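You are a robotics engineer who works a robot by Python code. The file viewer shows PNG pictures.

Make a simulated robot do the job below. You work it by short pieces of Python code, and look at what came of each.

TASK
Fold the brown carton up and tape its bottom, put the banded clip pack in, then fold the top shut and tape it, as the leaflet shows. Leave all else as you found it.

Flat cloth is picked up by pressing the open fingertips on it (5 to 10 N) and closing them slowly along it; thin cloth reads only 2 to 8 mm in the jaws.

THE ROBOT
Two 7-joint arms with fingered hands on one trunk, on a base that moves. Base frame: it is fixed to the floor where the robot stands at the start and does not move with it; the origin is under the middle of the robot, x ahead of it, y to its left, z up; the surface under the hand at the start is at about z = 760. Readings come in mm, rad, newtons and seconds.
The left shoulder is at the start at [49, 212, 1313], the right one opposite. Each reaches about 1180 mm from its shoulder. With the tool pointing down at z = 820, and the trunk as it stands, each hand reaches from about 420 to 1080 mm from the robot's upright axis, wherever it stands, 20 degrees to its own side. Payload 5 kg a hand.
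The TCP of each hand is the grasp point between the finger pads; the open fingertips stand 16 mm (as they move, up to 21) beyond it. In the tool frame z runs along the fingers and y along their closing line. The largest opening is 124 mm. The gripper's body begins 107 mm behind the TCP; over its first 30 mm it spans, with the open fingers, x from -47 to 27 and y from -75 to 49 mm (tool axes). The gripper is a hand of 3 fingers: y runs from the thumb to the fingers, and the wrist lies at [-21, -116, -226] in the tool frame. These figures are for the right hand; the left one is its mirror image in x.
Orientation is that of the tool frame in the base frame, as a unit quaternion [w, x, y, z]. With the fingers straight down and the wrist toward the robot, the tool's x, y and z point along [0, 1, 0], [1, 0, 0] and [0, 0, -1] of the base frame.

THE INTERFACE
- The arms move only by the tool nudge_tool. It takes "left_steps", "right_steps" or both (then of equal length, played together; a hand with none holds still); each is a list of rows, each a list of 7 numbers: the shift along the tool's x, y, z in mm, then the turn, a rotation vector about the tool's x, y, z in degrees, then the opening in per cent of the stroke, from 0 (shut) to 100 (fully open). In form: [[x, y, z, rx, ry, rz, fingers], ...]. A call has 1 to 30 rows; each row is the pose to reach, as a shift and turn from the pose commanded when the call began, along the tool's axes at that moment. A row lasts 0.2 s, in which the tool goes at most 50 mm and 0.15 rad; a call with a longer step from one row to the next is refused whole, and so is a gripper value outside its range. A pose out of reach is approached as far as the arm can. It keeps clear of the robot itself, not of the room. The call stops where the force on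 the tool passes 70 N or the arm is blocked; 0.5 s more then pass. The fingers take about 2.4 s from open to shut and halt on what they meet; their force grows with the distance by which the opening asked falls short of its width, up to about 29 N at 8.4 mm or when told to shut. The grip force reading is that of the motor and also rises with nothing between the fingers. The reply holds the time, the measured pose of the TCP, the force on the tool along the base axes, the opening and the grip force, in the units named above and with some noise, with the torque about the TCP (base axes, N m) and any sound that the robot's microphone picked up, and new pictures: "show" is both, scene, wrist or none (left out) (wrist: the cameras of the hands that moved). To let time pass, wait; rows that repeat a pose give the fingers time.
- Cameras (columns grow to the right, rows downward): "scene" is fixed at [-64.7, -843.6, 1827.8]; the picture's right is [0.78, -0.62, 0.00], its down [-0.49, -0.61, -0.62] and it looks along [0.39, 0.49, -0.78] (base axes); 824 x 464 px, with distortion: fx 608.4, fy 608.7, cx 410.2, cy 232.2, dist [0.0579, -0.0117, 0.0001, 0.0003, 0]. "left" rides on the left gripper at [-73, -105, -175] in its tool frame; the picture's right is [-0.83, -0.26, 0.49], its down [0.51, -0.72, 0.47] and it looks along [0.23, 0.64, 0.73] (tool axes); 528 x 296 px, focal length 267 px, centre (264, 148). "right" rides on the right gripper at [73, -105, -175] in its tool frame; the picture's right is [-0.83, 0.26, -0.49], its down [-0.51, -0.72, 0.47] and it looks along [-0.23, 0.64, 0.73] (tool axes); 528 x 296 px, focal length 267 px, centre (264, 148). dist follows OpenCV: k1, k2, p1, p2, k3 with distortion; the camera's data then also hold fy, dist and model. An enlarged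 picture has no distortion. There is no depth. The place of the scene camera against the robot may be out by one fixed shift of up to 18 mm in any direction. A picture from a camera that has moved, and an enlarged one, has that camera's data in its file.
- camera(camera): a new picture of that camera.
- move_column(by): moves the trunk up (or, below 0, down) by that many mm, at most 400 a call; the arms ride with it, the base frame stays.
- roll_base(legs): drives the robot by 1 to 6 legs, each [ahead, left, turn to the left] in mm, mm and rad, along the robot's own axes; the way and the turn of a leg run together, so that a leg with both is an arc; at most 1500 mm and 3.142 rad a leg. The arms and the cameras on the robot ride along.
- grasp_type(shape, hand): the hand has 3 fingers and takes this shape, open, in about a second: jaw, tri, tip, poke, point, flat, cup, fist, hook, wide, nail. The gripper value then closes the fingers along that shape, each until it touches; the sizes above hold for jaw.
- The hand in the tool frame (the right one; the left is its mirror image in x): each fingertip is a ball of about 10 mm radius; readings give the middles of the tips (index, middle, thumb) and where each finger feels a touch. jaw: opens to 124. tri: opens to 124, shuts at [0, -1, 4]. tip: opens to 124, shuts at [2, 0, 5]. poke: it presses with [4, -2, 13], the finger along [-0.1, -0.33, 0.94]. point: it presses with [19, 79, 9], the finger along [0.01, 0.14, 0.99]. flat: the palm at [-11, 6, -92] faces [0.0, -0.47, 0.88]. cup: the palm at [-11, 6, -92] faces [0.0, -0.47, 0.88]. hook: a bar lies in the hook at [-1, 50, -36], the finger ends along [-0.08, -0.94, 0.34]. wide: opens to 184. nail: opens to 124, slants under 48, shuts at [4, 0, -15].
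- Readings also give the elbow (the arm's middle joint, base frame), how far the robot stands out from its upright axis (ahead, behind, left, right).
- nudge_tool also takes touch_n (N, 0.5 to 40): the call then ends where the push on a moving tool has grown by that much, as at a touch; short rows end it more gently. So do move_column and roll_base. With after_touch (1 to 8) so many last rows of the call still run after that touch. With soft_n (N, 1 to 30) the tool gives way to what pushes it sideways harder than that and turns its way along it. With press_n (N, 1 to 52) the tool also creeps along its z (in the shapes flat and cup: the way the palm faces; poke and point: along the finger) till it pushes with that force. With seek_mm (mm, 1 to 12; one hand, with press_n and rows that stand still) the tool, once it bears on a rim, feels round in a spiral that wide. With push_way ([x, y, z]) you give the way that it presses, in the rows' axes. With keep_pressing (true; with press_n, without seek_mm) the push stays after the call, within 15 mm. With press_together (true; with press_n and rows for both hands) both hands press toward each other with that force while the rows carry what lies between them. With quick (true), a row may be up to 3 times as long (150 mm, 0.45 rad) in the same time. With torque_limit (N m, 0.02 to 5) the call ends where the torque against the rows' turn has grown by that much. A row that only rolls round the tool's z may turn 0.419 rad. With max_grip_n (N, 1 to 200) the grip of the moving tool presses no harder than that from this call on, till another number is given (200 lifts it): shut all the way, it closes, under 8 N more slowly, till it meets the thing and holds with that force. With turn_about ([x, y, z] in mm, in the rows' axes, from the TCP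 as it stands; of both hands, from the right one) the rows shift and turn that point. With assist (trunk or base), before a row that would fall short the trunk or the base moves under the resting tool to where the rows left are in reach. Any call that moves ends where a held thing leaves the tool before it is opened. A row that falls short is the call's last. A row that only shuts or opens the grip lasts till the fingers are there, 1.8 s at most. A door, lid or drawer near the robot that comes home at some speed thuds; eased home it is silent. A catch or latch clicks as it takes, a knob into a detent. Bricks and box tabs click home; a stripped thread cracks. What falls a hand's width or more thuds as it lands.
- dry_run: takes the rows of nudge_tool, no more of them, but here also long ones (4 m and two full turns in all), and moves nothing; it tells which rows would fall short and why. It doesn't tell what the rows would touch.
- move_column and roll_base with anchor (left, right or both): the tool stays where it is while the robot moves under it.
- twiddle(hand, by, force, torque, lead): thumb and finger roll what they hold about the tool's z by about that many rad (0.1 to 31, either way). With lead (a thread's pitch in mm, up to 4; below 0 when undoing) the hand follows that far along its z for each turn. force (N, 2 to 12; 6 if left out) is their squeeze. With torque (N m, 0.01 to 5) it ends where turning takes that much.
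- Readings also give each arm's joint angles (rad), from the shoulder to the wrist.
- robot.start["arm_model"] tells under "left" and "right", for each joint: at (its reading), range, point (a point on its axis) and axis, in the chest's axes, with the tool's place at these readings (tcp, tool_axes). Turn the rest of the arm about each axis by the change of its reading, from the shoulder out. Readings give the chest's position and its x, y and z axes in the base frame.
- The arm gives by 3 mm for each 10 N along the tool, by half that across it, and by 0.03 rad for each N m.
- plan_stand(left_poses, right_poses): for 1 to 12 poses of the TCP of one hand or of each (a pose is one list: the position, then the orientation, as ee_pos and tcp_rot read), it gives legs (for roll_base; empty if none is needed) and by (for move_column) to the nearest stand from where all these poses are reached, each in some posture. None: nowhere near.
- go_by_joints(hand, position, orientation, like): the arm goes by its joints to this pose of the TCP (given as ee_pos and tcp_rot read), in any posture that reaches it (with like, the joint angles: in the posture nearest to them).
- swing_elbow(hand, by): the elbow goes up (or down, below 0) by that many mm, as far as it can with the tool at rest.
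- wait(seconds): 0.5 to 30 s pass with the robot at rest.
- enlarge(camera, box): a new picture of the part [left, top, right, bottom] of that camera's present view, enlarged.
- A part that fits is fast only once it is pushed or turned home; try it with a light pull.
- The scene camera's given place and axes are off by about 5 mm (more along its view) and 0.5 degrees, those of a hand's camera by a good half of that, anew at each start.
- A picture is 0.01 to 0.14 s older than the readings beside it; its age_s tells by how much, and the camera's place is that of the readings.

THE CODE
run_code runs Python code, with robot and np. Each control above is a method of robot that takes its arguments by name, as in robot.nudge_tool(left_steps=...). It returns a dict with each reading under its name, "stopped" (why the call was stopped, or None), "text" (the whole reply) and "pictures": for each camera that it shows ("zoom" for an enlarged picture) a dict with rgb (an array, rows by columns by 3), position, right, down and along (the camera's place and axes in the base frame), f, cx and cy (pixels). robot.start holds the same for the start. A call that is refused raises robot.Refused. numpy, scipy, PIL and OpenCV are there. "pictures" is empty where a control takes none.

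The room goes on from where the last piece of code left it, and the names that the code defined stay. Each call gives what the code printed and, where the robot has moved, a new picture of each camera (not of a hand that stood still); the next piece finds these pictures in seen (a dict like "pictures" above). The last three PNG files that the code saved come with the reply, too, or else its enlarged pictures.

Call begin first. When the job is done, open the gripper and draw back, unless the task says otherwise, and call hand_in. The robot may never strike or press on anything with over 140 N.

Request:
begin()

```text
The code runs in /workdir/runs/start0.
time: 0.0
left_ee_pos: [687.1, -99.7, 934.6]
left_tcp_rot: [0.0, 0.707, 0.707, 0.0]
left_contact_force: [0.6, -0.1, 0.2]
left_wrist_torque: [0.02, 0.0, -0.03]
left_width: 123.8
left_grip_force: 0.1
left_shape: jaw
left_fingertips: [[-9.5, 70.3, 4.0], [17.1, 70.9, 4.9], [0.5, -72.1, 2.5]]
left_joint angles: [1.459, 0.368, -1.377, 1.838, 0.532, -1.571, 1.361]
left_elbow: [462.9, 350.0, 1120.0]
right_ee_pos: [427.6, -651.9, 884.9]
right_tcp_rot: [0.0, 0.707, 0.707, 0.0]
right_contact_force: [0.7, 0.1, 0.6]
right_wrist_torque: [0.04, -0.03, 0.01]
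right_width: 123.8
right_grip_force: 0.0
right_shape: jaw
right_fingertips: [[9.6, 70.2, 3.2], [-16.4, 71.8, 4.1], [-0.2, -72.3, 2.2]]
right_joint angles: [-0.246, 0.771, 0.759, 1.972, 1.093, -1.169, -0.199]
right_elbow: [-109.6, -564.8, 1025.1]
trunk travel left (down, up): [-500.0, 63.0]
robot x, y, heading: [-2.6, -3.3, 0.0]
stands out: [782.0, 260.0, 426.0, 737.0]
chest position: [30.3, -0.2, 1319.3]
chest axes: [[0.9425, 0.0, -0.3343], [0.0, 1.0, 0.0], [0.3343, 0.0, 0.9425]]
at 0 s; pictures: scene, right, left
```

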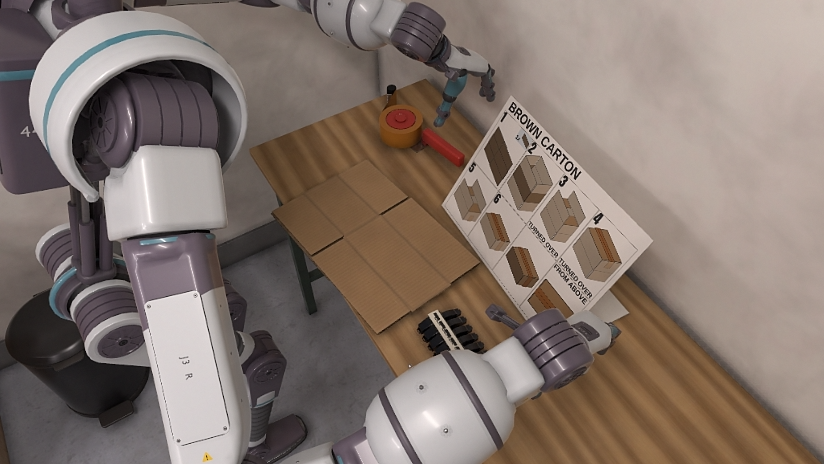

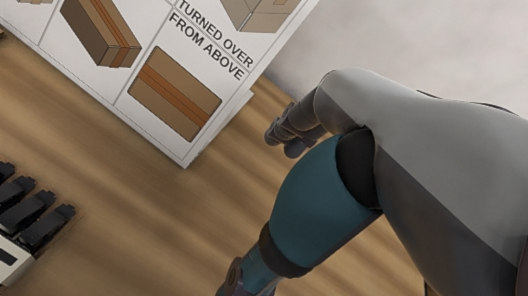

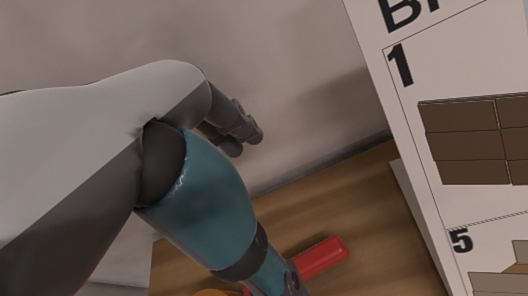

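```python
print(robot.start.keys())
print(robot.start['text'])
from PIL import Image
def save(p,name):
    Image.fromarray(np.asarray(p['rgb']).astype('uint8')).save(name)
r=robot.enlarge(camera='scene',box=[430,85,670,325]); save(r['pictures']['zoom'],'a.png')
print(r['text'])
print({k:v for k,v in r['pictures']['zoom'].items() if k!='rgb'}, r['pictures']['zoom']['rgb'].shape)
r=robot.enlarge(camera='scene',box=[260,145,500,365]); save(r['pictures']['zoom'],'b.png')
r=robot.enlarge(camera='scene',box=[360,70,490,180]); save(r['pictures']['zoom'],'c.png')
print(robot.start['arm_model'])
```

```text
dict_keys(['stopped', 'text', 'time', 'left_ee_pos', 'left_tcp_rot', 'left_contact_force', 'left_wrist_torque', 'left_width', 'left_grip_force', 'left_shape', 'left_fingertips', 'left_joint angles', 'left_elbow', 'right_ee_pos', 'right_tcp_rot', 'right_contact_force', 'right_wrist_torque', 'right_width', 'right_grip_force', 'right_shape', 'right_fingertips', 'right_joint angles', 'right_elbow', 'trunk travel left (down, up)', 'robot x, y, heading', 'stands out', 'chest position', 'chest axes', 'pictures', 'arm_model'])
time: 0.0
left_ee_pos: [687.1, -99.7, 934.6]
left_tcp_rot: [0.0, 0.707, 0.707, 0.0]
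left_contact_force: [0.6, -0.1, 0.2]
left_wrist_torque: [0.02, 0.0, -0.03]
left_width: 123.8
left_grip_force: 0.1
left_shape: jaw
left_fingertips: [[-9.5, 70.3, 4.0], [17.1, 70.9, 4.9], [0.5, -72.1, 2.5]]
left_joint angles: [1.459, 0.368, -1.377, 1.838, 0.532, -1.571, 1.361]
left_elbow: [462.9, 350.0, 1120.0]
right_ee_pos: [427.6, -651.9, 884.9]
right_tcp_rot: [0.0, 0.707, 0.707, 0.0]
right_contact_force: [0.7, 0.1, 0.6]
right_wrist_torque: [0.04, -0.03, 0.01]
right_width: 123.8
right_grip_force: 0.0
right_shape: jaw
right_fingertips: [[9.6, 70.2, 3.2], [-16.4, 71.8, 4.1], [-0.2, -72.3, 2.2]]
right_joint angles: [-0.246, 0.771, 0.759, 1.972, 1.093, -1.169, -0.199]
right_elbow: [-109.6, -564.8, 1025.1]
trunk travel left (down, up): [-500.0, 63.0]
robot x, y, heading: [-2.6, -3.3, 0.0]
stands out: [782.0, 260.0, 426.0, 737.0]
chest position: [30.3, -0.2, 1319.3]
chest axes: [[0.9425, 0.0, -0.3343], [0.0, 1.0, 0.0], [0.3343, 0.0, 0.9425]]
1.92 times; it has an f, cx and cy of its own
{'position': array([ -64.7, -843.6, 1827.8]), 'right': array([ 0.7814, -0.624 ,  0.    ]), 'down': array([-0.4879, -0.6109, -0.6235]), 'along': array([ 0.3891,  0.4872, -0.7818]), 'f': 1169.5, 'cx': 145.9, 'cy': 281.8, 'age_s': 0.103} (460, 824, 3)
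{'left': {'at': [1.45822, 0.36809, -1.37759, 1.83836, 0.53215, -1.57149, 1.36188], 'range': [[-1.15192, 2.96706], [-0.40143, 2.56563], [-2.56563, 2.56563], [0.03491, 2.51327], [-2.86234, 2.86234], [-2.00713, 2.00713], [-3.00197, 3.00197]], 'point': [[20.0, 127.9, 0.0], [20.0, 211.7, 0.0], [153.0, 263.4, -15.0], [476.9, 351.0, -44.7], [528.7, 216.6, -22.4], [562.9, -77.2, 29.7], [608.8, -77.2, -0.6]], 'axis': [[0.0, -1.0, 0.0], [0.1123, 0.0, 0.9937], [-0.9271, -0.3599, 0.1048], [-0.0415, -0.1791, -0.9829], [-0.1141, 0.9782, -0.1734], [-0.5395, -0.2076, -0.816], [-0.8342, -0.0002, 0.5515]], 'slides': [False, False, False, False, False, False, False], 'tcp': [747.4, -98.5, -144.1], 'tool_axes': [[-0.0003, 1.0, 0.0], [0.9425, 0.0003, 0.3343], [0.3343, 0.0001, -0.9425]]}, 'right': {'at': [-0.24662, 0.77144, 0.76009, 1.97205, 1.09275, -1.16972, -0.19949], 'range': [[-1.15192, 2.96706], [-0.40143, 2.56563], [-2.56563, 2.56563], [0.03491, 2.51327], [-2.86234, 2.86234], [-2.00713, 2.00713], [-3.00197, 3.00197]], 'point': [[20.0, -128.0, 0.0], [20.0, -211.7, 0.0], [-5.1, -311.8, -99.8], [-34.3, -563.0, -322.2], [87.8, -618.7, -265.2], [335.0, -673.5, -103.9], [380.9, -673.5, -134.2]], 'axis': [[0.0, -1.0, 0.0], [-0.9697, 0.0, 0.2442], [-0.175, -0.6971, -0.6952], [-0.5447, -0.5196, 0.6582], [0.8234, -0.1824, 0.5374], [-0.1092, -0.9802, -0.1654], [0.8342, 0.0001, -0.5515]], 'slides': [False, False, False, False, False, False, False], 'tcp': [519.5, -652.2, -277.7], 'tool_axes': [[-0.0001, 1.0, 0.0], [0.9425, 0.0001, 0.3343], [0.3343, 0.0, -0.9425]]}}
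at 0 s; pictures: a.png, b.png, c.png
```

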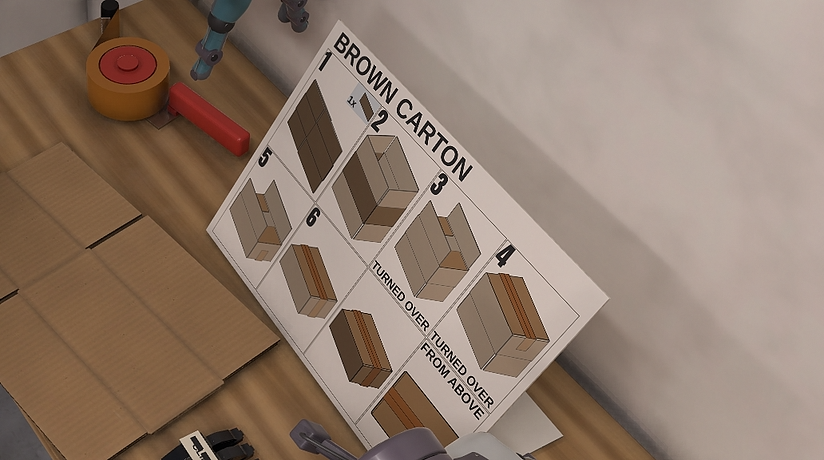

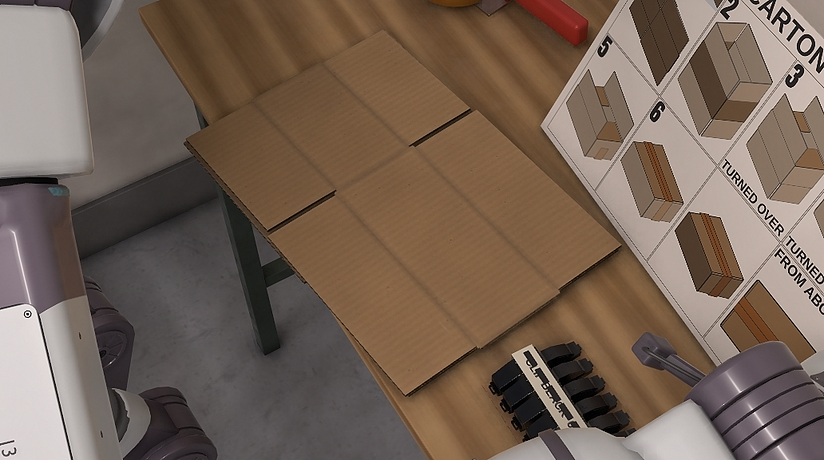

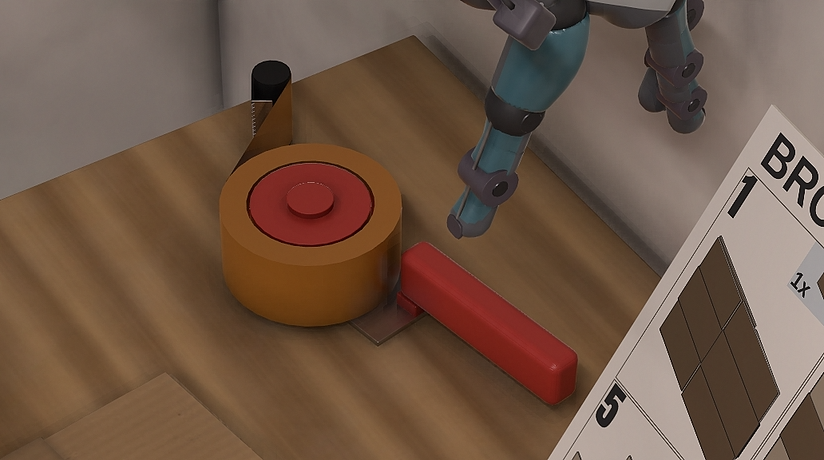

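```python
r=robot.enlarge(camera='scene',box=[470,110,590,230]); save(r['pictures']['zoom'],'a.png')
r=robot.enlarge(camera='scene',box=[525,170,645,290]); save(r['pictures']['zoom'],'b.png')
r=robot.enlarge(camera='scene',box=[440,165,560,300]); save(r['pictures']['zoom'],'c.png')
```

```text
at 0 s; pictures: a.png, b.png, c.png
```

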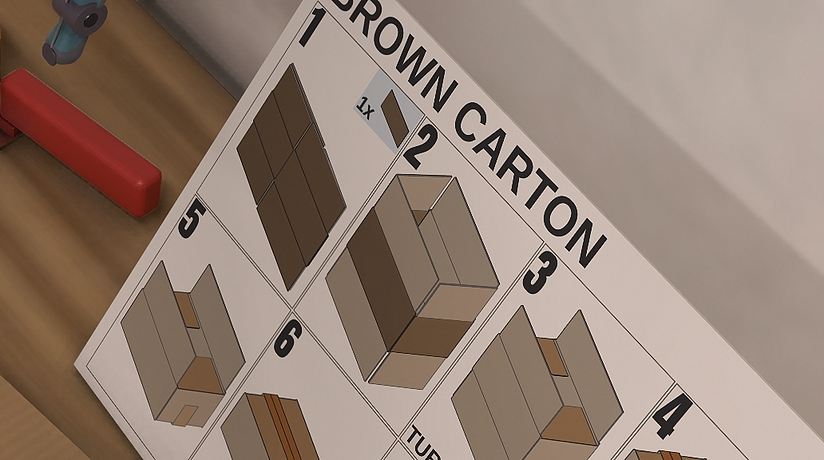

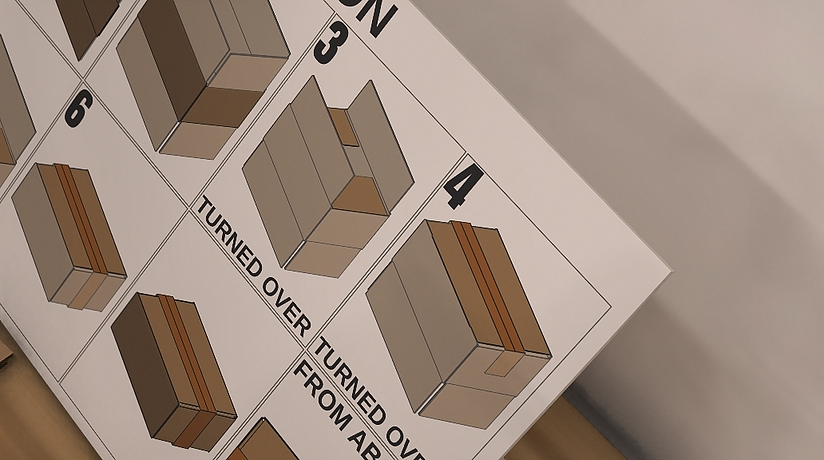

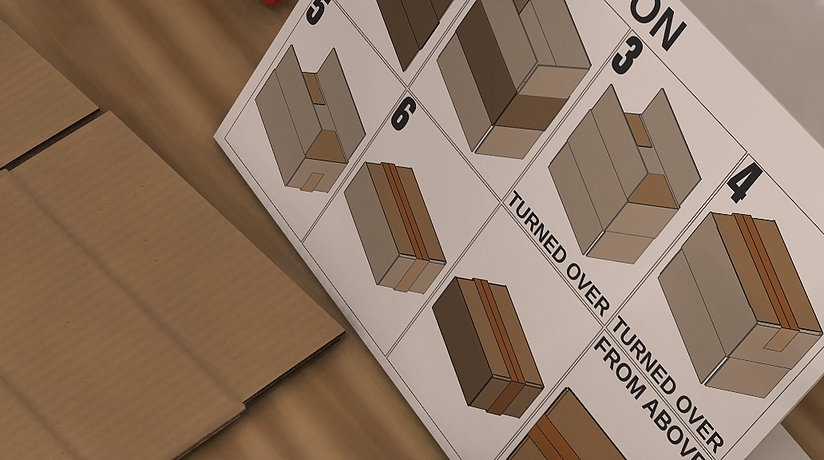

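```python
import cv2
from scipy.spatial.transform import Rotation as Rot, Slerp
np.set_printoptions(precision=3,suppress=True,linewidth=160)
S0=robot.start['pictures']['scene']
print({k:v for k,v in S0.items() if k!='rgb'})
def camK(p): return np.array([[p['f'],0,p['cx']],[0,p.get('fy',p['f']),p['cy']],[0,0,1.]])
def camR(p): return np.array([p['right'],p['down'],p['along']],float)
def camD(p): return np.array(p.get('dist',[0,0,0,0,0]),float)
def ray(p,u,v):
    x=cv2.undistortPoints(np.array([[[u,v]]],float),camK(p),camD(p))[0,0]
    d=camR(p).T@np.array([x[0],x[1],1.]); return np.array(p['position'],float),d/np.linalg.norm(d)
def bp(p,u,v,z=760):
    o,d=ray(p,u,v); return o+d*(z-o[2])/d[2]
def bpl(p,u,v,P,n):
    o,d=ray(p,u,v); P=np.array(P,float);n=np.array(n,float); return o+d*((P-o)@n)/(d@n)
def proj(p,P):
    P=np.array(P,float).reshape(-1,3)
    X=(P-np.array(p['position']))@camR(p).T
    uv,_=cv2.projectPoints(X,np.zeros(3),np.zeros(3),camK(p),camD(p)); 
    return uv.reshape(-1,2)
def tri(obs):
    A=np.zeros((3,3));b=np.zeros(3);rs=[]
    for p,u,v in obs:
        o,d=ray(p,u,v);M=np.eye(3)-np.outer(d,d);A+=M;b+=M@o;rs.append((o,M))
    X=np.linalg.solve(A,b); return X,[round(float(np.linalg.norm(M@(X-o))),1) for o,M in rs]
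def zoom(cam,box,name=None):
    r=robot.enlarge(camera=cam,box=[int(x) for x in box]);p=r['pictures']['zoom']
    if name: save(p,name)
    return p
def ortho(p,z,x0,x1,y0,y1,s=1.5,name=None,grid=50):
    # top view: up = +x, left = +y
    H=int((x1-x0)*s);W=int((y1-y0)*s)
    xs=x1-np.arange(H)/s; ys=y1-np.arange(W)/s
    X,Y=np.meshgrid(xs,ys,indexing='ij')
    P=np.stack([X,Y,np.full_like(X,z)],-1).reshape(-1,3)
    Xc=(P-np.array(p['position']))@camR(p).T
    x=Xc[:,0]/Xc[:,2];y=Xc[:,1]/Xc[:,2];k=camD(p);r2=x*x+y*y;g=1+k[0]*r2+k[1]*r2*r2
    K=camK(p);u=K[0,0]*x*g+K[0,2];v=K[1,1]*y*g+K[1,2]
    u[Xc[:,2]<=0]=-10
    im=cv2.remap(np.asarray(p['rgb']).astype('uint8'),u.reshape(H,W).astype('float32'),v.reshape(H,W).astype('float32'),cv2.INTER_CUBIC)
    if grid:
        ov=im.copy()
        for gx in np.arange(np.ceil(x0/grid)*grid,x1,grid):
            r=int((x1-gx)*s);cv2.line(ov,(0,r),(W,r),(0,255,255),1)
        for gy in np.arange(np.ceil(y0/grid)*grid,y1,grid):
            c=int((y1-gy)*s);cv2.line(ov,(c,0),(c,H),(0,255,255),1)
        im=cv2.addWeighted(im,.7,ov,.3,0)
        for gx in np.arange(np.ceil(x0/grid)*grid,x1,grid):
            r=int((x1-gx)*s);cv2.putText(im,str(int(gx)),(2,r-2),0,.4,(255,255,0),1)
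        for gy in np.arange(np.ceil(y0/grid)*grid,y1,grid):
            c=int((y1-gy)*s);cv2.putText(im,str(int(gy)),(c+2,12),0,.4,(255,255,0),1)
    if name: Image.fromarray(im).save(name)
    return im
ortho(S0,760,250,900,-950,200,1.1,'a.png')
zb=zoom('scene',[260,145,500,365])
for n,(u,v) in dict(A=(186,140),B=(383,30),C=(472,109),C2=(478,110),D=(621,247),E=(408,392),F=(268,231),G=(335,191),H=(413,146),I=(478,347),J=(558,291),K=(255,97),L=(320,62)).items(): print(n,bp(zb,u,v,766))
zl=zoom('scene',[430,85,670,325])
src=np.float32([[339,20],[609,298],[420,520],[207,230]])
```

```text
{'position': array([ -64.7, -843.6, 1827.8]), 'right': array([ 0.781, -0.624,  0.   ]), 'down': array([-0.488, -0.611, -0.624]), 'along': array([ 0.389,  0.487, -0.782]), 'f': 608.4, 'cx': 410.2, 'cy': 232.2, 'fy': 608.7, 'dist': array([ 0.058, -0.012,  0.   ,  0.   ,  0.   ]), 'model': 'radial', 'age_s': 0.103}
A [253.889  61.614 766.   ]
B [522.518  64.841 766.   ]
C [526.715 -98.069 766.   ]
C2 [ 531.014 -103.416  766.   ]
D [ 527.916 -341.394  766.   ]
E [ 257.068 -339.915  766.   ]
F [256.63  -98.734 766.   ]
G [340.76  -98.603 766.   ]
H [ 442.791 -100.233  766.   ]
I [ 339.298 -342.696  766.   ]
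J [ 442.14  -341.936  766.   ]
K [347.209  68.443 766.   ]
L [435.127  67.943 766.   ]
at 0 s; pictures: a.png
```

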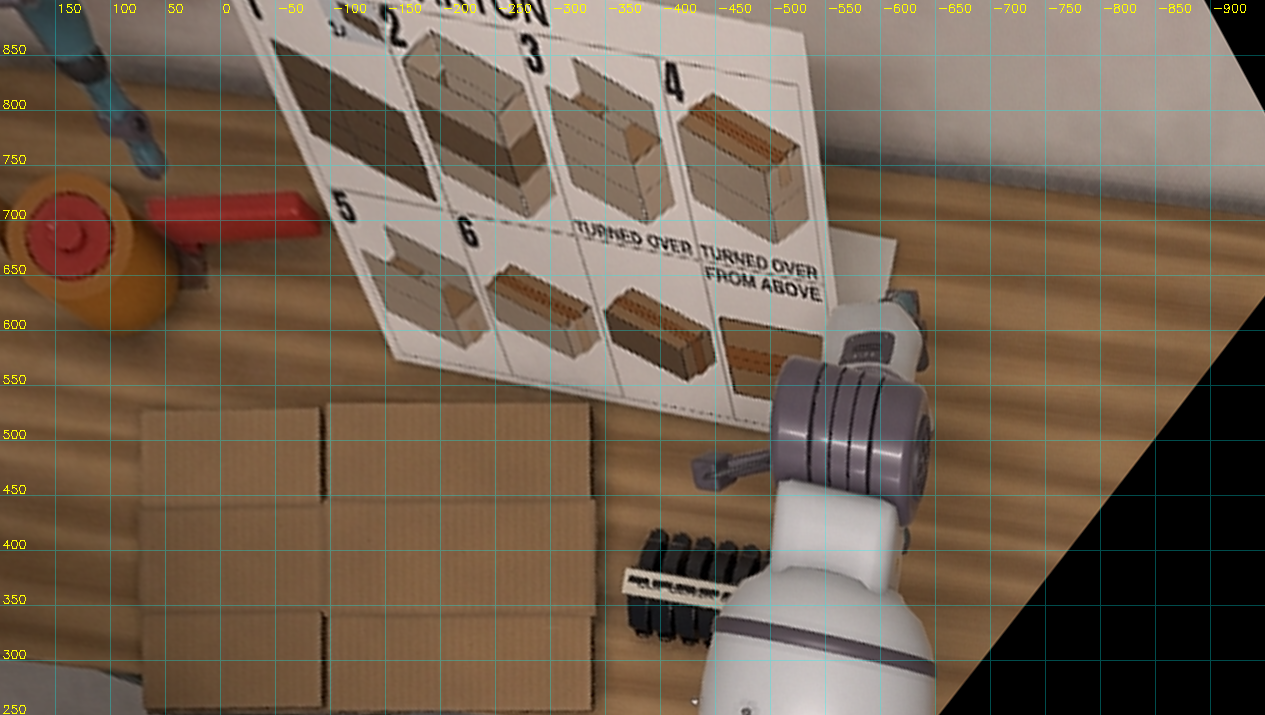

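```python
ST=dict(robot.start)
def q2R(q): return Rot.from_quat([q[1],q[2],q[3],q[0]]).as_matrix()
def R2q(R):
    q=Rot.from_matrix(R).as_quat(); return [float(q[3]),float(q[0]),float(q[1]),float(q[2])]
def meas(h,r=None):
    r=r or ST; return np.array(r[h+'_ee_pos'],float),q2R(r[h+'_tcp_rot'])
CMD={h:meas(h) for h in('left','right')}
GR={'left':100.,'right':100.}
def upd(r):
    for k,v in r.items():
        if k!='pictures': ST[k]=v
    return r
def sync(h=None):
    for hh in ([h] if h else ('left','right')): CMD[hh]=meas(hh)
def Rax(a,deg):
    a=np.array(a,float); return Rot.from_rotvec(a/np.linalg.norm(a)*np.radians(deg)).as_matrix()
Rx=lambda d:Rax([1,0,0],d);Ry=lambda d:Rax([0,1,0],d);Rz=lambda d:Rax([0,0,1],d)
RD=np.array([[0,1,0],[1,0,0],[0,0,-1.]]).T
def Rzy(z,y):
    z=np.array(z,float);z/=np.linalg.norm(z);y=np.array(y,float);y-=z*(y@z);y/=np.linalg.norm(y);return np.array([np.cross(y,z),y,z]).T
def brief(r=None,hs=('left','right')):
    r=r or ST
    if r.get('stopped'): print('STOPPED:',r['stopped'])
    for h in hs:
        p,R=meas(h,r)
        print(h,'p',p.round(1),'z',R[:,2].round(2),'y',R[:,1].round(2),'F',r[h+'_contact_force'],'T',r[h+'_wrist_torque'],'w',r[h+'_width'],'g',r[h+'_grip_force'],'err',(p-CMD[h][0]).round(1))
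    known=('time','left_','right_','trunk','robot x','stands','chest')
    for l in r['text'].split('\n'):
        if not l.startswith(known) or 'touch' in l: print('  |',l)
print(ST['left_ee_pos'],ST['left_tcp_rot'])
L0=robot.start['pictures']['left'];R0=robot.start['pictures']['right']
print('leaf BL',bp(zl,207,230),bp(L0,470,296))
print('leaf BR',bp(R0,185,167))
# leaflet plane from the left edge seen by both cameras
def plane_of(p,a,b):
    o,d1=ray(p,*a);o,d2=ray(p,*b);n=np.cross(d1,d2);return o,n/np.linalg.norm(n)
o,n=plane_of(L0,(342,0),(440,240))
print('TL',bpl(zl,339,20,o,n),'BL',bpl(zl,207,230,o,n))
o,n=plane_of(R0,(185,167),(318,0))
print('TR',bpl(zl,609,298,o,n))
for u,v in [(250,148),(424,79),(330,272),(395,378),(824,415),(640,272),(470,118)]: print((u,v),bp(S0,u,v))
zoom('scene',[265,195,385,285],'a.png');zoom('scene',[340,250,490,350],'b.png');zoom('scene',[375,75,435,135],'c.png')
```

```text
[687.1, -99.7, 934.6] [0.0, 0.707, 0.707, 0.0]
leaf BL [ 574.598 -161.652  760.   ] [ 592.418 -203.913  760.   ]
leaf BR [ 490.299 -585.232  760.   ]
TL [ 701.648 -207.248 1043.267] BL [ 552.527 -185.196  796.865]
TR [ 619.982 -614.325 1045.453]
(250, 148) [321.144 283.862 760.   ]
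(424, 79) [838.643 225.71  760.   ]
(330, 272) [ 265.497 -156.24   760.   ]
(395, 378) [ 225.763 -434.089  760.   ]
(824, 415) [ 781.158 -959.072  760.   ]
(640, 272) [ 779.615 -565.833  760.   ]
(470, 118) [829.517  23.894 760.   ]
at 0 s; pictures: a.png, b.png, c.png
```

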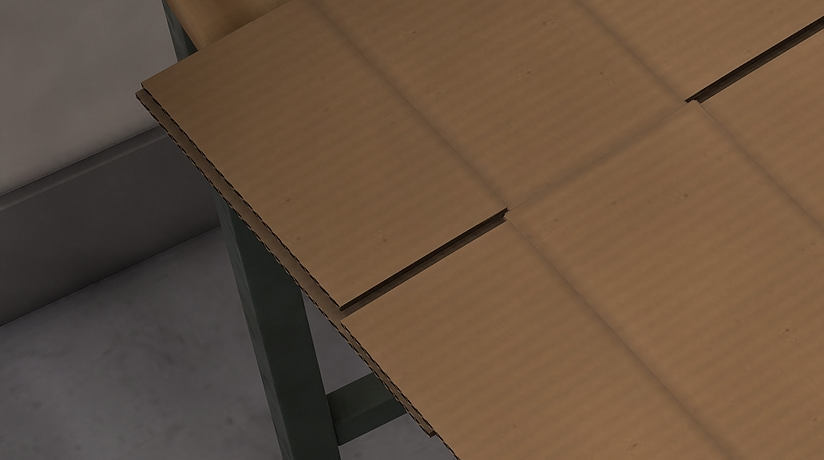

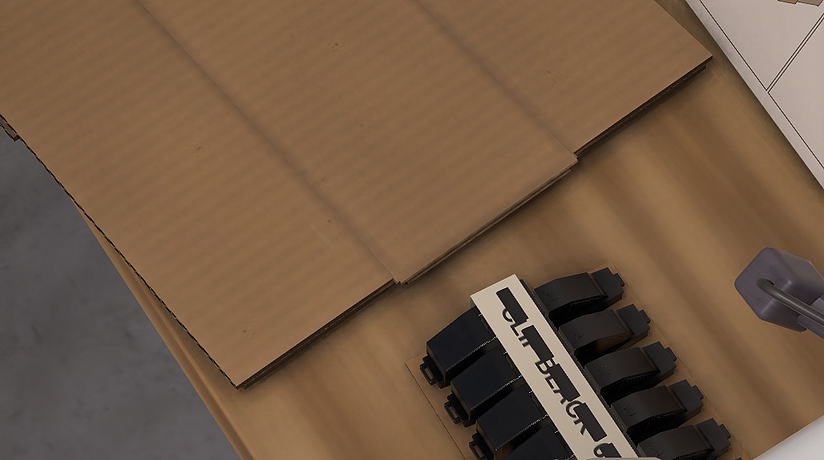

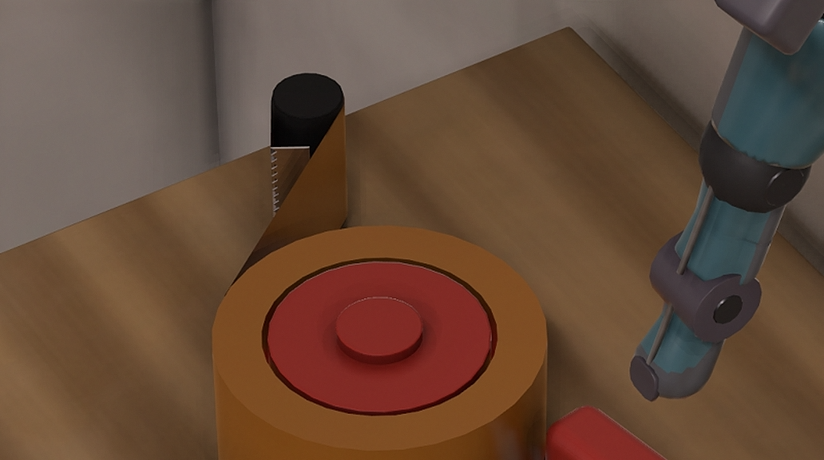

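```python
def interp(p0,R0,p1,R1,t):
    rv=Rot.from_matrix(R0.T@R1).as_rotvec()
    return p0+(p1-p0)*t, R0@Rot.from_rotvec(rv*t).as_matrix()
def ang(R0,R1): return np.linalg.norm(Rot.from_matrix(R0.T@R1).as_rotvec())
def row(p0,R0,p,R,g):
    return [float(x) for x in list(R0.T@(p-p0))+list(np.degrees(Rot.from_matrix(R0.T@R).as_rotvec()))+[g]]
def norm_wp(h,w,prev):
    w=list(w)+[None]*(3-len(w))
    p=prev[0] if w[0] is None else np.array(w[0],float)
    R=prev[1] if w[1] is None else np.array(w[1],float)
    g=prev[2] if w[2] is None else float(w[2])
    return (p,R,g)
def plan(L=None,R=None,v=30,w=0.1,hold=0):
    W={}
    for h,x in(('left',L),('right',R)):
        if x is None: continue
        W[h]=[x] if isinstance(x,tuple) else list(x)
    n=max(len(x) for x in W.values())
    cur={h:(CMD[h][0],CMD[h][1],GR[h]) for h in W};out={h:[] for h in W}
    for i in range(n):
        nx={h:norm_wp(h,W[h][i],cur[h]) if i<len(W[h]) else cur[h] for h in W}
        k=1
        for h in W: k=max(k,int(np.ceil(np.linalg.norm(nx[h][0]-cur[h][0])/v-1e-6)),int(np.ceil(ang(cur[h][1],nx[h][1])/w-1e-6)))
        for h in W:
            for j in range(1,k+1):
                p,Rm=interp(cur[h][0],cur[h][1],nx[h][0],nx[h][1],j/k);out[h].append((p,Rm,cur[h][2]+(nx[h][2]-cur[h][2])*j/k))
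        cur=nx
    for h in W: out[h]+= [out[h][-1]]*hold
    return out
def go(L=None,R=None,v=30,w=0.1,hold=0,quiet=False,resync=True,**kw):
    out=plan(L,R,v,w,hold);n=len(next(iter(out.values())))
    for s in range(0,n,30):
        args={h+'_steps':[row(*CMD[h],*x) for x in out[h][s:s+30]] for h in out}
        r=upd(robot.nudge_tool(**args,**kw))
        for h in out:
            x=out[h][s:s+30][-1];CMD[h]=(x[0],x[1]);GR[h]=x[2]
        short='short' in r['text'] or 'reach' in r['text']
        if r['stopped'] or short: break
    if not quiet or r['stopped'] or short: brief(r,tuple(out))
    for h in out:
        if r['stopped'] or short or 'press_n' in kw or 'soft_n' in kw: 
            if resync: sync(h)
    return r
def dry(L=None,R=None):
    out=plan(L,R,1e9,1e9)
    r=robot.dry_run(**{h+'_steps':[row(*CMD[h],*x) for x in out[h]] for h in out});print(r['text']);return r
CAM={'left':(np.array([-73,-105,-175.]),np.array([[-0.83,-0.26,0.49],[0.51,-0.72,0.47],[0.23,0.64,0.73]])),
     'right':(np.array([73,-105,-175.]),np.array([[-0.83,0.26,-0.49],[-0.51,-0.72,0.47],[-0.23,0.64,0.73]]))}
for h,P in(('left',L0),('right',R0)):
    p,Rm=meas(h);CAM[h]=(Rm.T@(P['position']-p),camR(P)@Rm);print(CAM[h])
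# forward kinematics
AM=robot.start['arm_model']
def fk(h,q,chest=None):
    m=AM[h];T=np.eye(4);pts=[];axs=[]
    for i in range(7):
        a=np.array(m['axis'][i]);a/=np.linalg.norm(a);c=np.array(m['point'][i])
        pts.append(T[:3,:3]@c+T[:3,3]);axs.append(T[:3,:3]@a)
        Rm=Rot.from_rotvec(a*(q[i]-m['at'][i])).as_matrix();A=np.eye(4);A[:3,:3]=Rm;A[:3,3]=c-Rm@c;T=T@A
    p=T[:3,:3]@np.array(m['tcp'])+T[:3,3];Rm=T[:3,:3]@np.array(m['tool_axes']).T
    cp,cR=chest or (np.array(ST['chest position']),np.array(ST['chest axes']).T)
    return cp+cR@p,cR@Rm,np.array(pts)@cR.T+cp,np.array(axs)@cR.T
for h in('left','right'):
    p,Rm,pts,axs=fk(h,ST[h+'_joint angles']);print(p,Rm,pts,(pts-p)@Rm,axs@Rm,sep='\n')
dry(L=([640,130,1000],RD))
dry(R=([400,-600,1050],RD))
```

```text
(array([ -72.2, -104.5, -174.4]), array([[-0.829, -0.263,  0.493],
       [ 0.508, -0.721,  0.471],
       [ 0.232,  0.641,  0.732]]))
(array([  73.8, -104.9, -174. ]), array([[-0.831,  0.262, -0.492],
       [-0.507, -0.722,  0.471],
       [-0.232,  0.64 ,  0.733]]))
[687.148 -98.777 934.38 ]
[[ 0.     1.     0.001]
 [ 1.    -0.    -0.   ]
 [-0.     0.001 -1.   ]]
[[  49.15   127.7   1312.614]
 [  49.15   211.5   1312.614]
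 [ 169.538  263.188 1254.106]
 [ 465.006  350.762 1118.081]
 [ 521.345  216.391 1121.888]
 [ 571.104  -77.369 1159.723]
 [ 604.287  -77.395 1115.86 ]]
[[ 226.3   -637.635 -379.038]
 [ 310.1   -637.65  -379.049]
 [ 361.819 -517.333 -320.402]
 [ 449.471 -222.023 -184.032]
 [ 315.111 -165.651 -187.756]
 [  21.355 -115.791 -225.497]
 [  21.342  -82.657 -181.592]]
[[-1.     0.     0.   ]
 [-0.     0.438 -0.899]
 [-0.36  -0.839 -0.409]
 [-0.18  -0.368  0.912]
 [ 0.978 -0.166  0.126]
 [-0.208 -0.781  0.589]
 [ 0.    -0.602 -0.799]]
[ 427.384 -651.877  883.575]
[[-0.     1.     0.001]
 [ 1.     0.     0.001]
 [ 0.001  0.001 -1.   ]]
[[  49.15  -128.2   1312.614]
 [  49.15  -211.9   1312.614]
 [  -7.841 -311.955 1226.871]
 [-109.636 -563.036 1026.834]
 [  24.521 -618.698 1039.671]
 [ 311.461 -673.449 1108.966]
 [ 344.618 -673.396 1065.083]]
[[ 524.236 -377.982 -428.641]
 [ 440.536 -377.986 -428.744]
 [ 340.375 -435.035 -343.153]
 [  89.044 -536.966 -143.473]
 [  33.394 -402.795 -156.301]
 [ -21.282 -115.799 -225.499]
 [ -21.286  -82.666 -181.594]]
[[-1.    -0.    -0.001]
 [ 0.001 -0.832 -0.554]
 [-0.698 -0.398  0.596]
 [-0.519 -0.293 -0.803]
 [-0.182  0.956 -0.231]
 [-0.98  -0.158  0.119]
 [ 0.     0.602  0.799]]
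every row is in reach
left fingertips at the last pose, as now bent (base frame): [[710.0, 122.0, 996.0], [710.0, 147.0, 995.0], [567.0, 131.0, 998.0]]
every row is in reach
right fingertips at the last pose, as now bent (base frame): [[471.0, -591.0, 1046.0], [472.0, -616.0, 1045.0], [328.0, -600.0, 1048.0]]
at 0 s; pictures: scene
```

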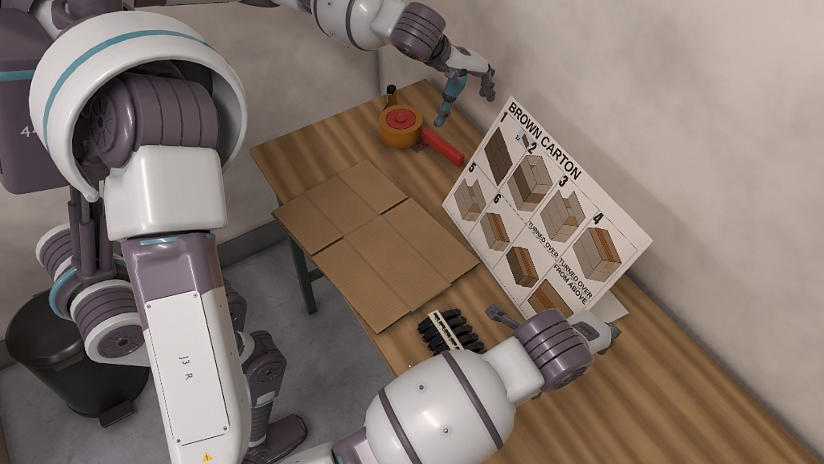

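```python
def lookpos(h,Rm,target,uv,dist):
    c,Rc=CAM[h];d=Rc.T@np.array([(uv[0]-264)/267,(uv[1]-148)/267,1.]);d/=np.linalg.norm(d)
    return np.array(target,float)-Rm@(c+d*dist)
pl=lookpos('left',RD,[660,120,790],(400,210),300);print(pl)
pr=lookpos('right',RD,[360,-450,780],(130,210),330);print(pr)
```

```text
[675.513 211.075 901.476]
[ 366.463 -543.334  920.37 ]
at 0 s; pictures: none, as the robot has not moved
```

```python
r=go(L=[([640,0,980],RD),([640,200,980],RD),([660,211,915],RD)],R=[([400,-640,930],RD),([366,-560,925],RD)])
zoom('left',[290,110,528,296],'a.png');zoom('right',[0,110,260,296],'b.png')
```

```text
STOPPED: stopped in row 8 (left hand): the arm was blocked (forearm on something outside); the commanded pose is now the measured one
left p [639.5  45.2 978.5] z [ 0.  0. -1.] y [1. 0. 0.] F [0.9, 0.7, -0.2] T [0.0, 0.05, 0.0] w 123.8 g 0.0 err [ -20.5 -165.8   63.5]
right p [ 392.6 -619.2  928.9] z [-0.  0. -1.] y [ 1.  0. -0.] F [0.3, -0.4, -0.4] T [-0.01, 0.06, 0.01] w 123.9 g 0.1 err [ 26.6 -59.2   3.9]
  | left joints allow a turn about the tool's z of: [4.189, -1.571]
  | right joints allow a turn about the tool's z of: [1.571, -3.316]
  | the left forearm leant on something, up to 43 N
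  | stops so far: 1
  | stopped in row 8 (left hand): the arm was blocked (forearm on something outside); the commanded pose is now the measured one
at 2 s; pictures: scene, right, left, a.png, b.png
```

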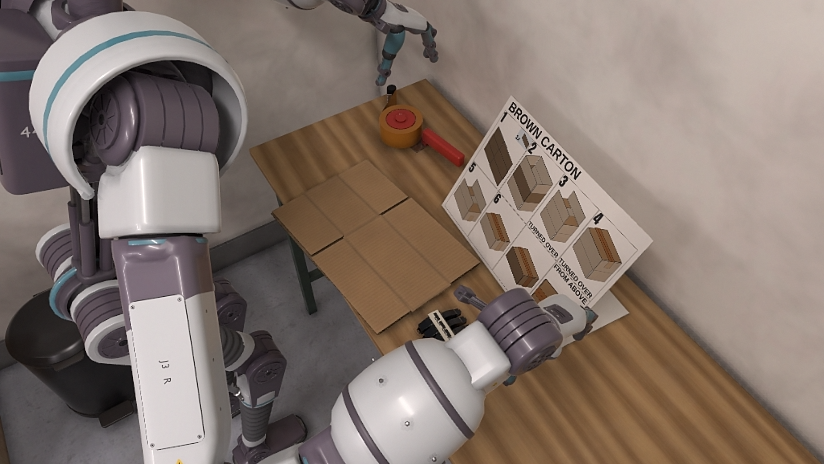

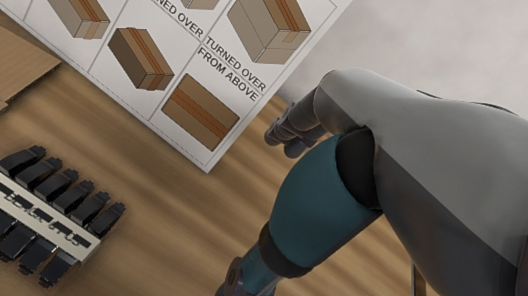

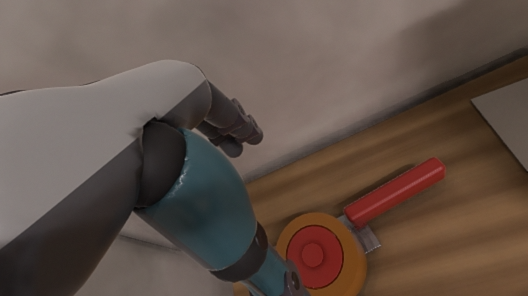

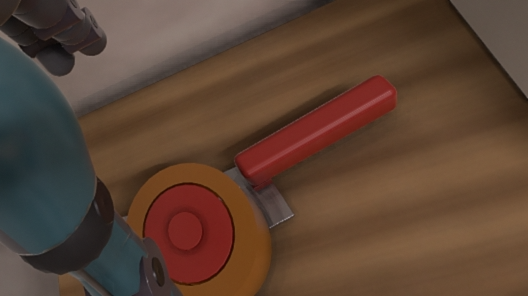

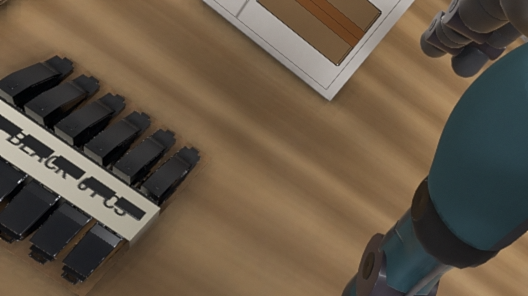

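```python
print(ST['text'])
S=seen['scene']
z=zoom('scene',[150,130,350,330],'a.png')
z2=zoom('scene',[0,230,330,464],'b.png')
z3=zoom('scene',[240,0,480,160],'c.png')
for h in('left','right'):
    p,Rm,pts,axs=fk(h,ST[h+'_joint angles']);print(pts)
```

```text
time: 1.9
left_ee_pos: [639.5, 45.2, 978.5]
left_tcp_rot: [0.0, 0.707, 0.707, 0.0]
left_contact_force: [0.9, 0.7, -0.2]
left_wrist_torque: [0.0, 0.05, 0.0]
left_width: 123.8
left_grip_force: 0.0
left_shape: jaw
left_fingertips: [[-9.5, 70.3, 4.0], [17.1, 70.9, 4.9], [0.5, -72.1, 2.5]]
left_joint angles: [1.443, 0.691, -1.297, 2.136, 0.618, -1.578, 1.316]
left_elbow: [403.1, 487.7, 1145.2]
right_ee_pos: [392.6, -619.2, 928.9]
right_tcp_rot: [-0.001, 0.707, 0.707, 0.0]
right_contact_force: [0.3, -0.4, -0.4]
right_wrist_torque: [-0.01, 0.06, 0.01]
right_width: 123.9
right_grip_force: 0.1
right_shape: jaw
right_fingertips: [[9.6, 70.2, 3.2], [-16.4, 71.8, 4.1], [-0.2, -72.3, 2.2]]
right_joint angles: [-0.321, 0.731, 0.873, 2.126, 1.112, -1.255, -0.141]
right_elbow: [-141.0, -551.5, 1032.9]
left joints allow a turn about the tool's z of: [4.189, -1.571]
right joints allow a turn about the tool's z of: [1.571, -3.316]
the left forearm leant on something, up to 43 N
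trunk travel left (down, up): [-500.0, 63.0]
robot x, y, heading: [-2.6, -3.3, 0.0]
stands out: [735.0, 260.0, 573.0, 708.0]
chest position: [31.0, -1.8, 1319.6]
chest axes: [[0.9425, 0.0008, -0.3341], [-0.0004, 1.0, 0.001], [0.3341, -0.0008, 0.9425]]
stops so far: 1
stopped in row 8 (left hand): the arm was blocked (forearm on something outside); the commanded pose is now the measured one
[[  49.799  126.116 1313.046]
 [  49.765  209.916 1313.13 ]
 [ 148.354  301.515 1263.353]
 [ 402.62   488.537 1145.699]
 [ 464.282  356.907 1156.365]
 [ 523.545   66.195 1202.991]
 [ 556.648   66.303 1159.072]]
[[  49.901 -129.784 1312.79 ]
 [  49.935 -213.484 1312.706]
 [ -15.671 -309.288 1228.281]
 [-139.294 -553.196 1031.707]
 [  -4.967 -603.058 1058.68 ]
 [ 276.962 -642.954 1153.786]
 [ 310.036 -642.834 1109.845]]
at 2 s; pictures: a.png, b.png, c.png
```

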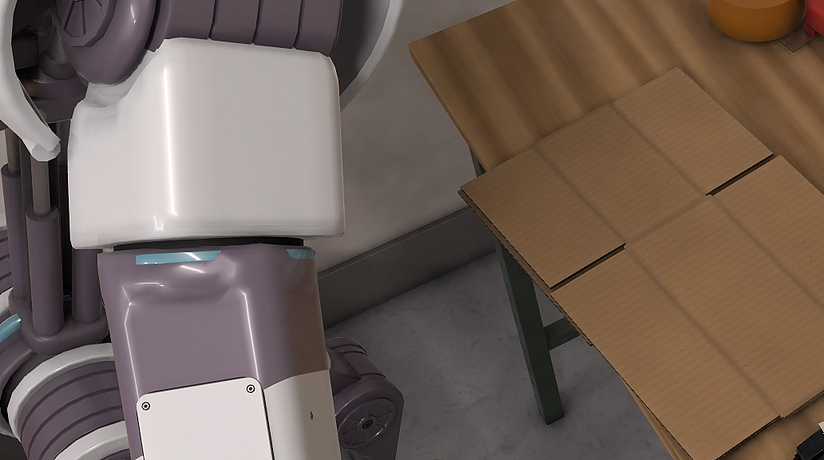

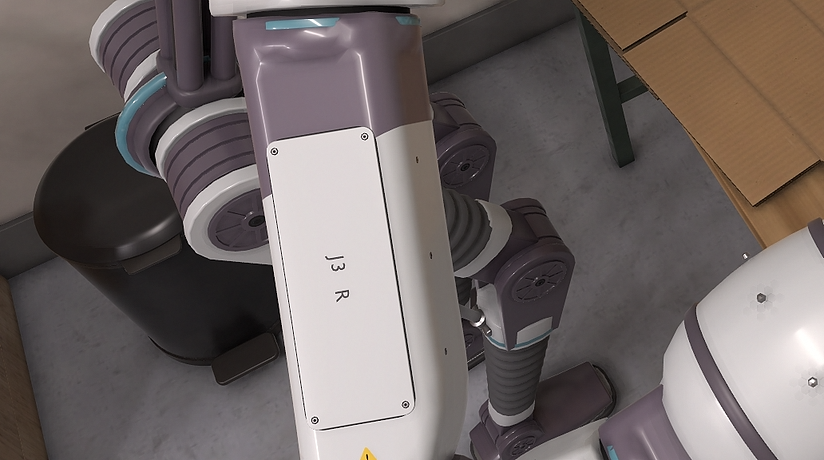

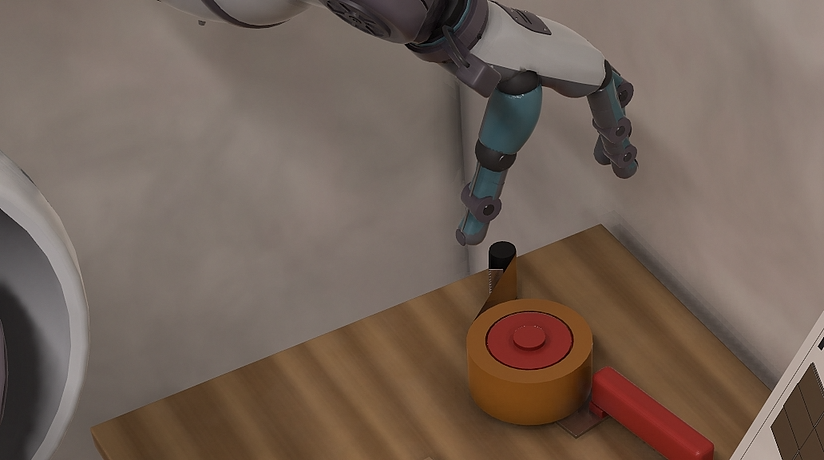

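```python
for u,v in[(328,326),(495,250)]: print('wall',bp(z,u,v,0))
for u,v in[(10,276),(430,82),(570,16)]: print('wall',bp(z2,u,v,0))
print('leg',bp(z,552,422,0),'bin pedal',bp(z2,245,365,20),'foot',bp(z2,610,385,20),'cab',bp(z2,10,280,0),bp(z2,50,455,0))
for y in(500,550,600): print('corner',bpl(z3,460,120,[0,y,0],[0,1,0]),bpl(z3,470,260,[0,y,0],[0,1,0]))
print(bp(z3,600,224),bp(z3,92,427))
```

```text
wall [172.329 596.273   0.   ]
wall [459.45  562.472   0.   ]
wall [-548.663  678.007   -0.   ]
wall [171.097 599.055   0.   ]
wall [453.357 571.078  -0.   ]
leg [353.783 226.27    0.   ] bin pedal [-303.804  279.035   20.   ] foot [ 120.232 -100.042   20.   ] cab [-550.778  670.604    0.   ] [-588.243  338.98    -0.   ]
corner [876.022 500.    715.877] [880.357 500.    527.559]
corner [911.029 550.    674.499] [915.526 550.    479.173]
corner [946.037 600.    633.12 ] [950.695 600.    430.786]
[842.36  225.072 760.   ] [318.928 282.579 760.   ]
at 2 s; pictures: none, as the robot has not moved
```

```python
TU=np.array([0.9938,-0.1115,0]);TV=np.array([0.1115,0.9938,0])
def jac(h,q,chest=None):
    p,Rm,pts,axs=fk(h,q,chest);return p,Rm,np.vstack([np.cross(axs,p-pts).T/300,axs.T])
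def ik(h,p1,R1,q0,chest=None,it=30):
    q=np.array(q0,float);rg=np.array(AM[h]['range'])
    for _ in range(it):
        p,Rm,J=jac(h,q,chest);e=np.r_[(p1-p)/300,Rot.from_matrix(R1@Rm.T).as_rotvec()]
        if np.linalg.norm(e)<1e-3: break
        e*=min(1,0.25/np.linalg.norm(e));free=np.ones(7)
        for _2 in range(3):
            Jf=J*free;dq=Jf.T@np.linalg.solve(Jf@Jf.T+1e-4*np.eye(6),e)
            bad=((q+dq<rg[:,0]+.03)&(dq<0))|((q+dq>rg[:,1]-.03)&(dq>0))
            if not bad.any(): break
            free[bad]=0
        q=np.clip(q+dq,rg[:,0]+.02,rg[:,1]-.02)
    p,Rm,_,_=fk(h,q,chest)
    return q,np.linalg.norm(p1-p)+300*ang(Rm,R1)
def spheres(h,q,chest=None):
    p,Rm,pts,axs=fk(h,q,chest);s=1 if h=='right' else -1;out=[]
    for t in(.4,.7): out.append(('upper',pts[1]+(pts[3]-pts[1])*t,75))
    out.append(('elbow',pts[3],88))
    for t,rr in((0,80),(.25,82),(.5,75),(.75,50)): out.append(('fore',pts[4]+(pts[5]-pts[4])*t,rr))
    out.append(('wrist',pts[5],52));out.append(('wrist',pts[6],48))
    for n,c,rr in(('palm',[-12*s,-40,-135],42),('palm',[-8*s,5,-110],36),('knuckle',[-5*s,45,-85],30),('cam',[73*s,-105,-175],25)): out.append((n,p+Rm@np.array(c,float),rr))
    return out
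LEAF=np.array([[575,-162,760],[490,-585,760],[620,-614,1045],[702,-195,1045.]])
def d_quad(c,Q):
    a=Q[1]-Q[0];b=Q[3]-Q[0];A=np.array([a,b]).T;t=np.clip(np.linalg.lstsq(A,c-Q[0],rcond=None)[0],0,1);return np.linalg.norm(c-Q[0]-A@t)
def env_d(c):
    u=c@TU;v=c@TV
    dt=np.linalg.norm([max(286-u,0),max(v-316,0),max(c[2]-760,0,700-c[2])])
    return {'wallL':612-v,'wallB':818-u,'table':dt,'leaf':d_quad(c,LEAF),'behind':u+580}
def clear(h,q,chest=None):
    best={}
    for n,c,rr in spheres(h,q,chest):
        for k,d in env_d(c).items():
            if k not in best or d-rr<best[k][0]: best[k]=(d-rr,n)
    return best
def sim(L=None,R=None,verbose=True,lim=70):
    out=plan(L,R,25,0.1);Q={}
    for h in out:
        q=np.array(ST[h+'_joint angles']);Q[h]=[];best={};emax=0
        for i,(p,Rm,g) in enumerate(out[h]):
            q,e=ik(h,p,Rm,q);Q[h].append(q);emax=max(emax,e)
            for k,x in clear(h,q).items():
                if k not in best or x[0]<best[k][0]: best[k]=(round(x[0]),x[1],i)
        if verbose: print(h,'rows',len(out[h]),'err',round(emax,1),'q',q.round(2),'elbow',fk(h,q)[2][3].round(),{k:x for k,x in best.items() if x[0]<lim})
    if len(out)==2 and verbose:
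        m=(1e9,)
        for i,(a,b) in enumerate(zip(Q['left'],Q['right'])):
            sb=spheres('right',b)
            for n1,c1,r1 in spheres('left',a):
                for n2,c2,r2 in sb: m=min(m,(round(np.linalg.norm(c1-c2)-r1-r2),n1,n2,i))
        print('arm-arm',m)
    return Q
for h in('left','right'):
    q=np.array(robot.start[h+'_joint angles']);p0,Rq=meas(h,robot.start);p1,_=meas(h)
    for t in np.linspace(0,1,10): q,e=ik(h,p0+(p1-p0)*t,RD,q)
    print(q,ST[h+'_joint angles'],clear(h,ST[h+'_joint angles']))
r=upd(robot.swing_elbow(hand='left',by=-120));brief(r,('left',));print(r['left_elbow'],r['left_joint angles'],clear('left',r['left_joint angles']))
```

```text
[ 1.454  0.694 -1.307  2.136  0.624 -1.571  1.323] [1.443, 0.691, -1.297, 2.136, 0.618, -1.578, 1.316] {'wallL': (np.float64(-6.3999011072342), 'elbow'), 'wallB': (np.float64(113.60256004939731), 'knuckle'), 'table': (np.float64(272.38839625729906), 'knuckle'), 'leaf': (np.float64(215.97660954959696), 'knuckle'), 'behind': (np.float64(658.8913176502655), 'upper')}
[-0.321  0.73   0.872  2.132  1.107 -1.255 -0.135] [-0.321, 0.731, 0.873, 2.126, 1.112, -1.255, -0.141] {'wallL': (np.float64(887.0744798495284), 'upper'), 'wallB': (np.float64(283.3459065656226), 'knuckle'), 'table': (np.float64(223.13998936182566), 'knuckle'), 'leaf': (np.float64(122.12947681441315), 'knuckle'), 'behind': (np.float64(415.2514431443028), 'elbow')}
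left p [639.2  45.7 978.9] z [-0. -0. -1.] y [ 1. -0.  0.] F [1.0, -0.9, 0.1] T [-0.01, 0.0, 0.03] w 123.8 g 0.0 err [-0.3  0.5  0.4]
  | the left forearm leant on something, up to 8 N
  | stops so far: 1
[362.0, 440.1, 1032.0] [1.122, 0.562, -0.923, 2.136, 0.45, -1.733, 1.049] {'wallL': (np.float64(44.838536976186106), 'elbow'), 'wallB': (np.float64(114.78743074031013), 'knuckle'), 'table': (np.float64(229.77757915287845), 'elbow'), 'leaf': (np.float64(216.5215959032881), 'knuckle'), 'behind': (np.float64(643.239928795391), 'upper')}
at 3 s; pictures: scene
```

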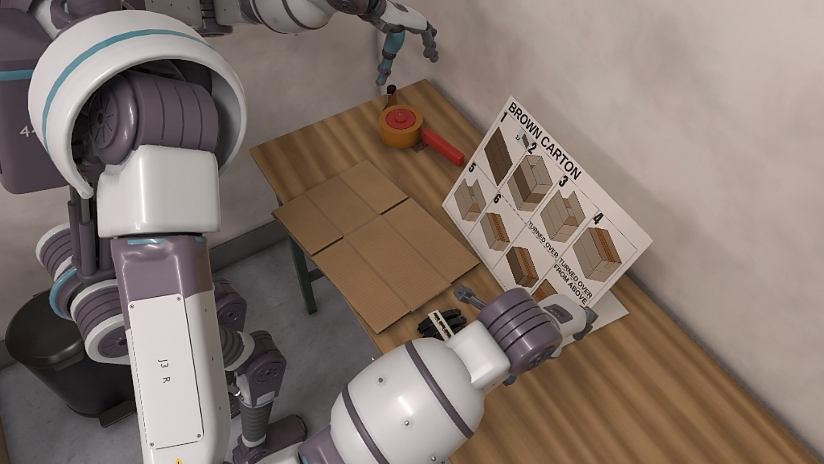

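```python
sync()
W=[([380,-640,1050],RD),([260,-740,1080],Rz(-60)@Ry(-20)@RD),([130,-800,1100],Rz(-110)@Ry(-25)@RD)]
sim(R=W,lim=200);dry(R=W)
```

```text
right rows 25 err 0.0 q [-0.21  0.55  1.18  2.36 -0.19 -1.96  0.93] elbow [-143. -490.  973.] {'leaf': (135, 'knuckle', 0)}
every row is in reach
right fingertips at the last pose, as now bent (base frame): [[114.0, -866.0, 1126.0], [90.0, -859.0, 1126.0], [151.0, -740.0, 1067.0]]
at 3 s; pictures: scene
```

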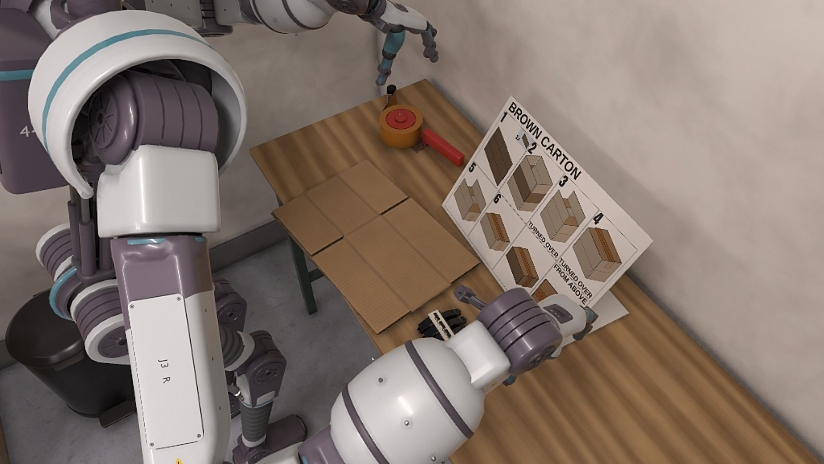

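```python
r=go(R=W[:1]+[([300,-700,1080],Rz(-60)@Ry(-20)@RD)],v=25)
```

```text
right p [ 300.4 -699.7 1081.3] z [ 0.17 -0.29 -0.94] y [ 0.47 -0.82  0.34] F [-0.2, 0.1, 0.4] T [-0.01, -0.01, -0.03] w 123.9 g 0.0 err [0.4 0.3 1.3]
  | right joints allow a turn about the tool's z of: [4.363, -3.665]
  | stops so far: 1
at 7 s; pictures: scene, right
```

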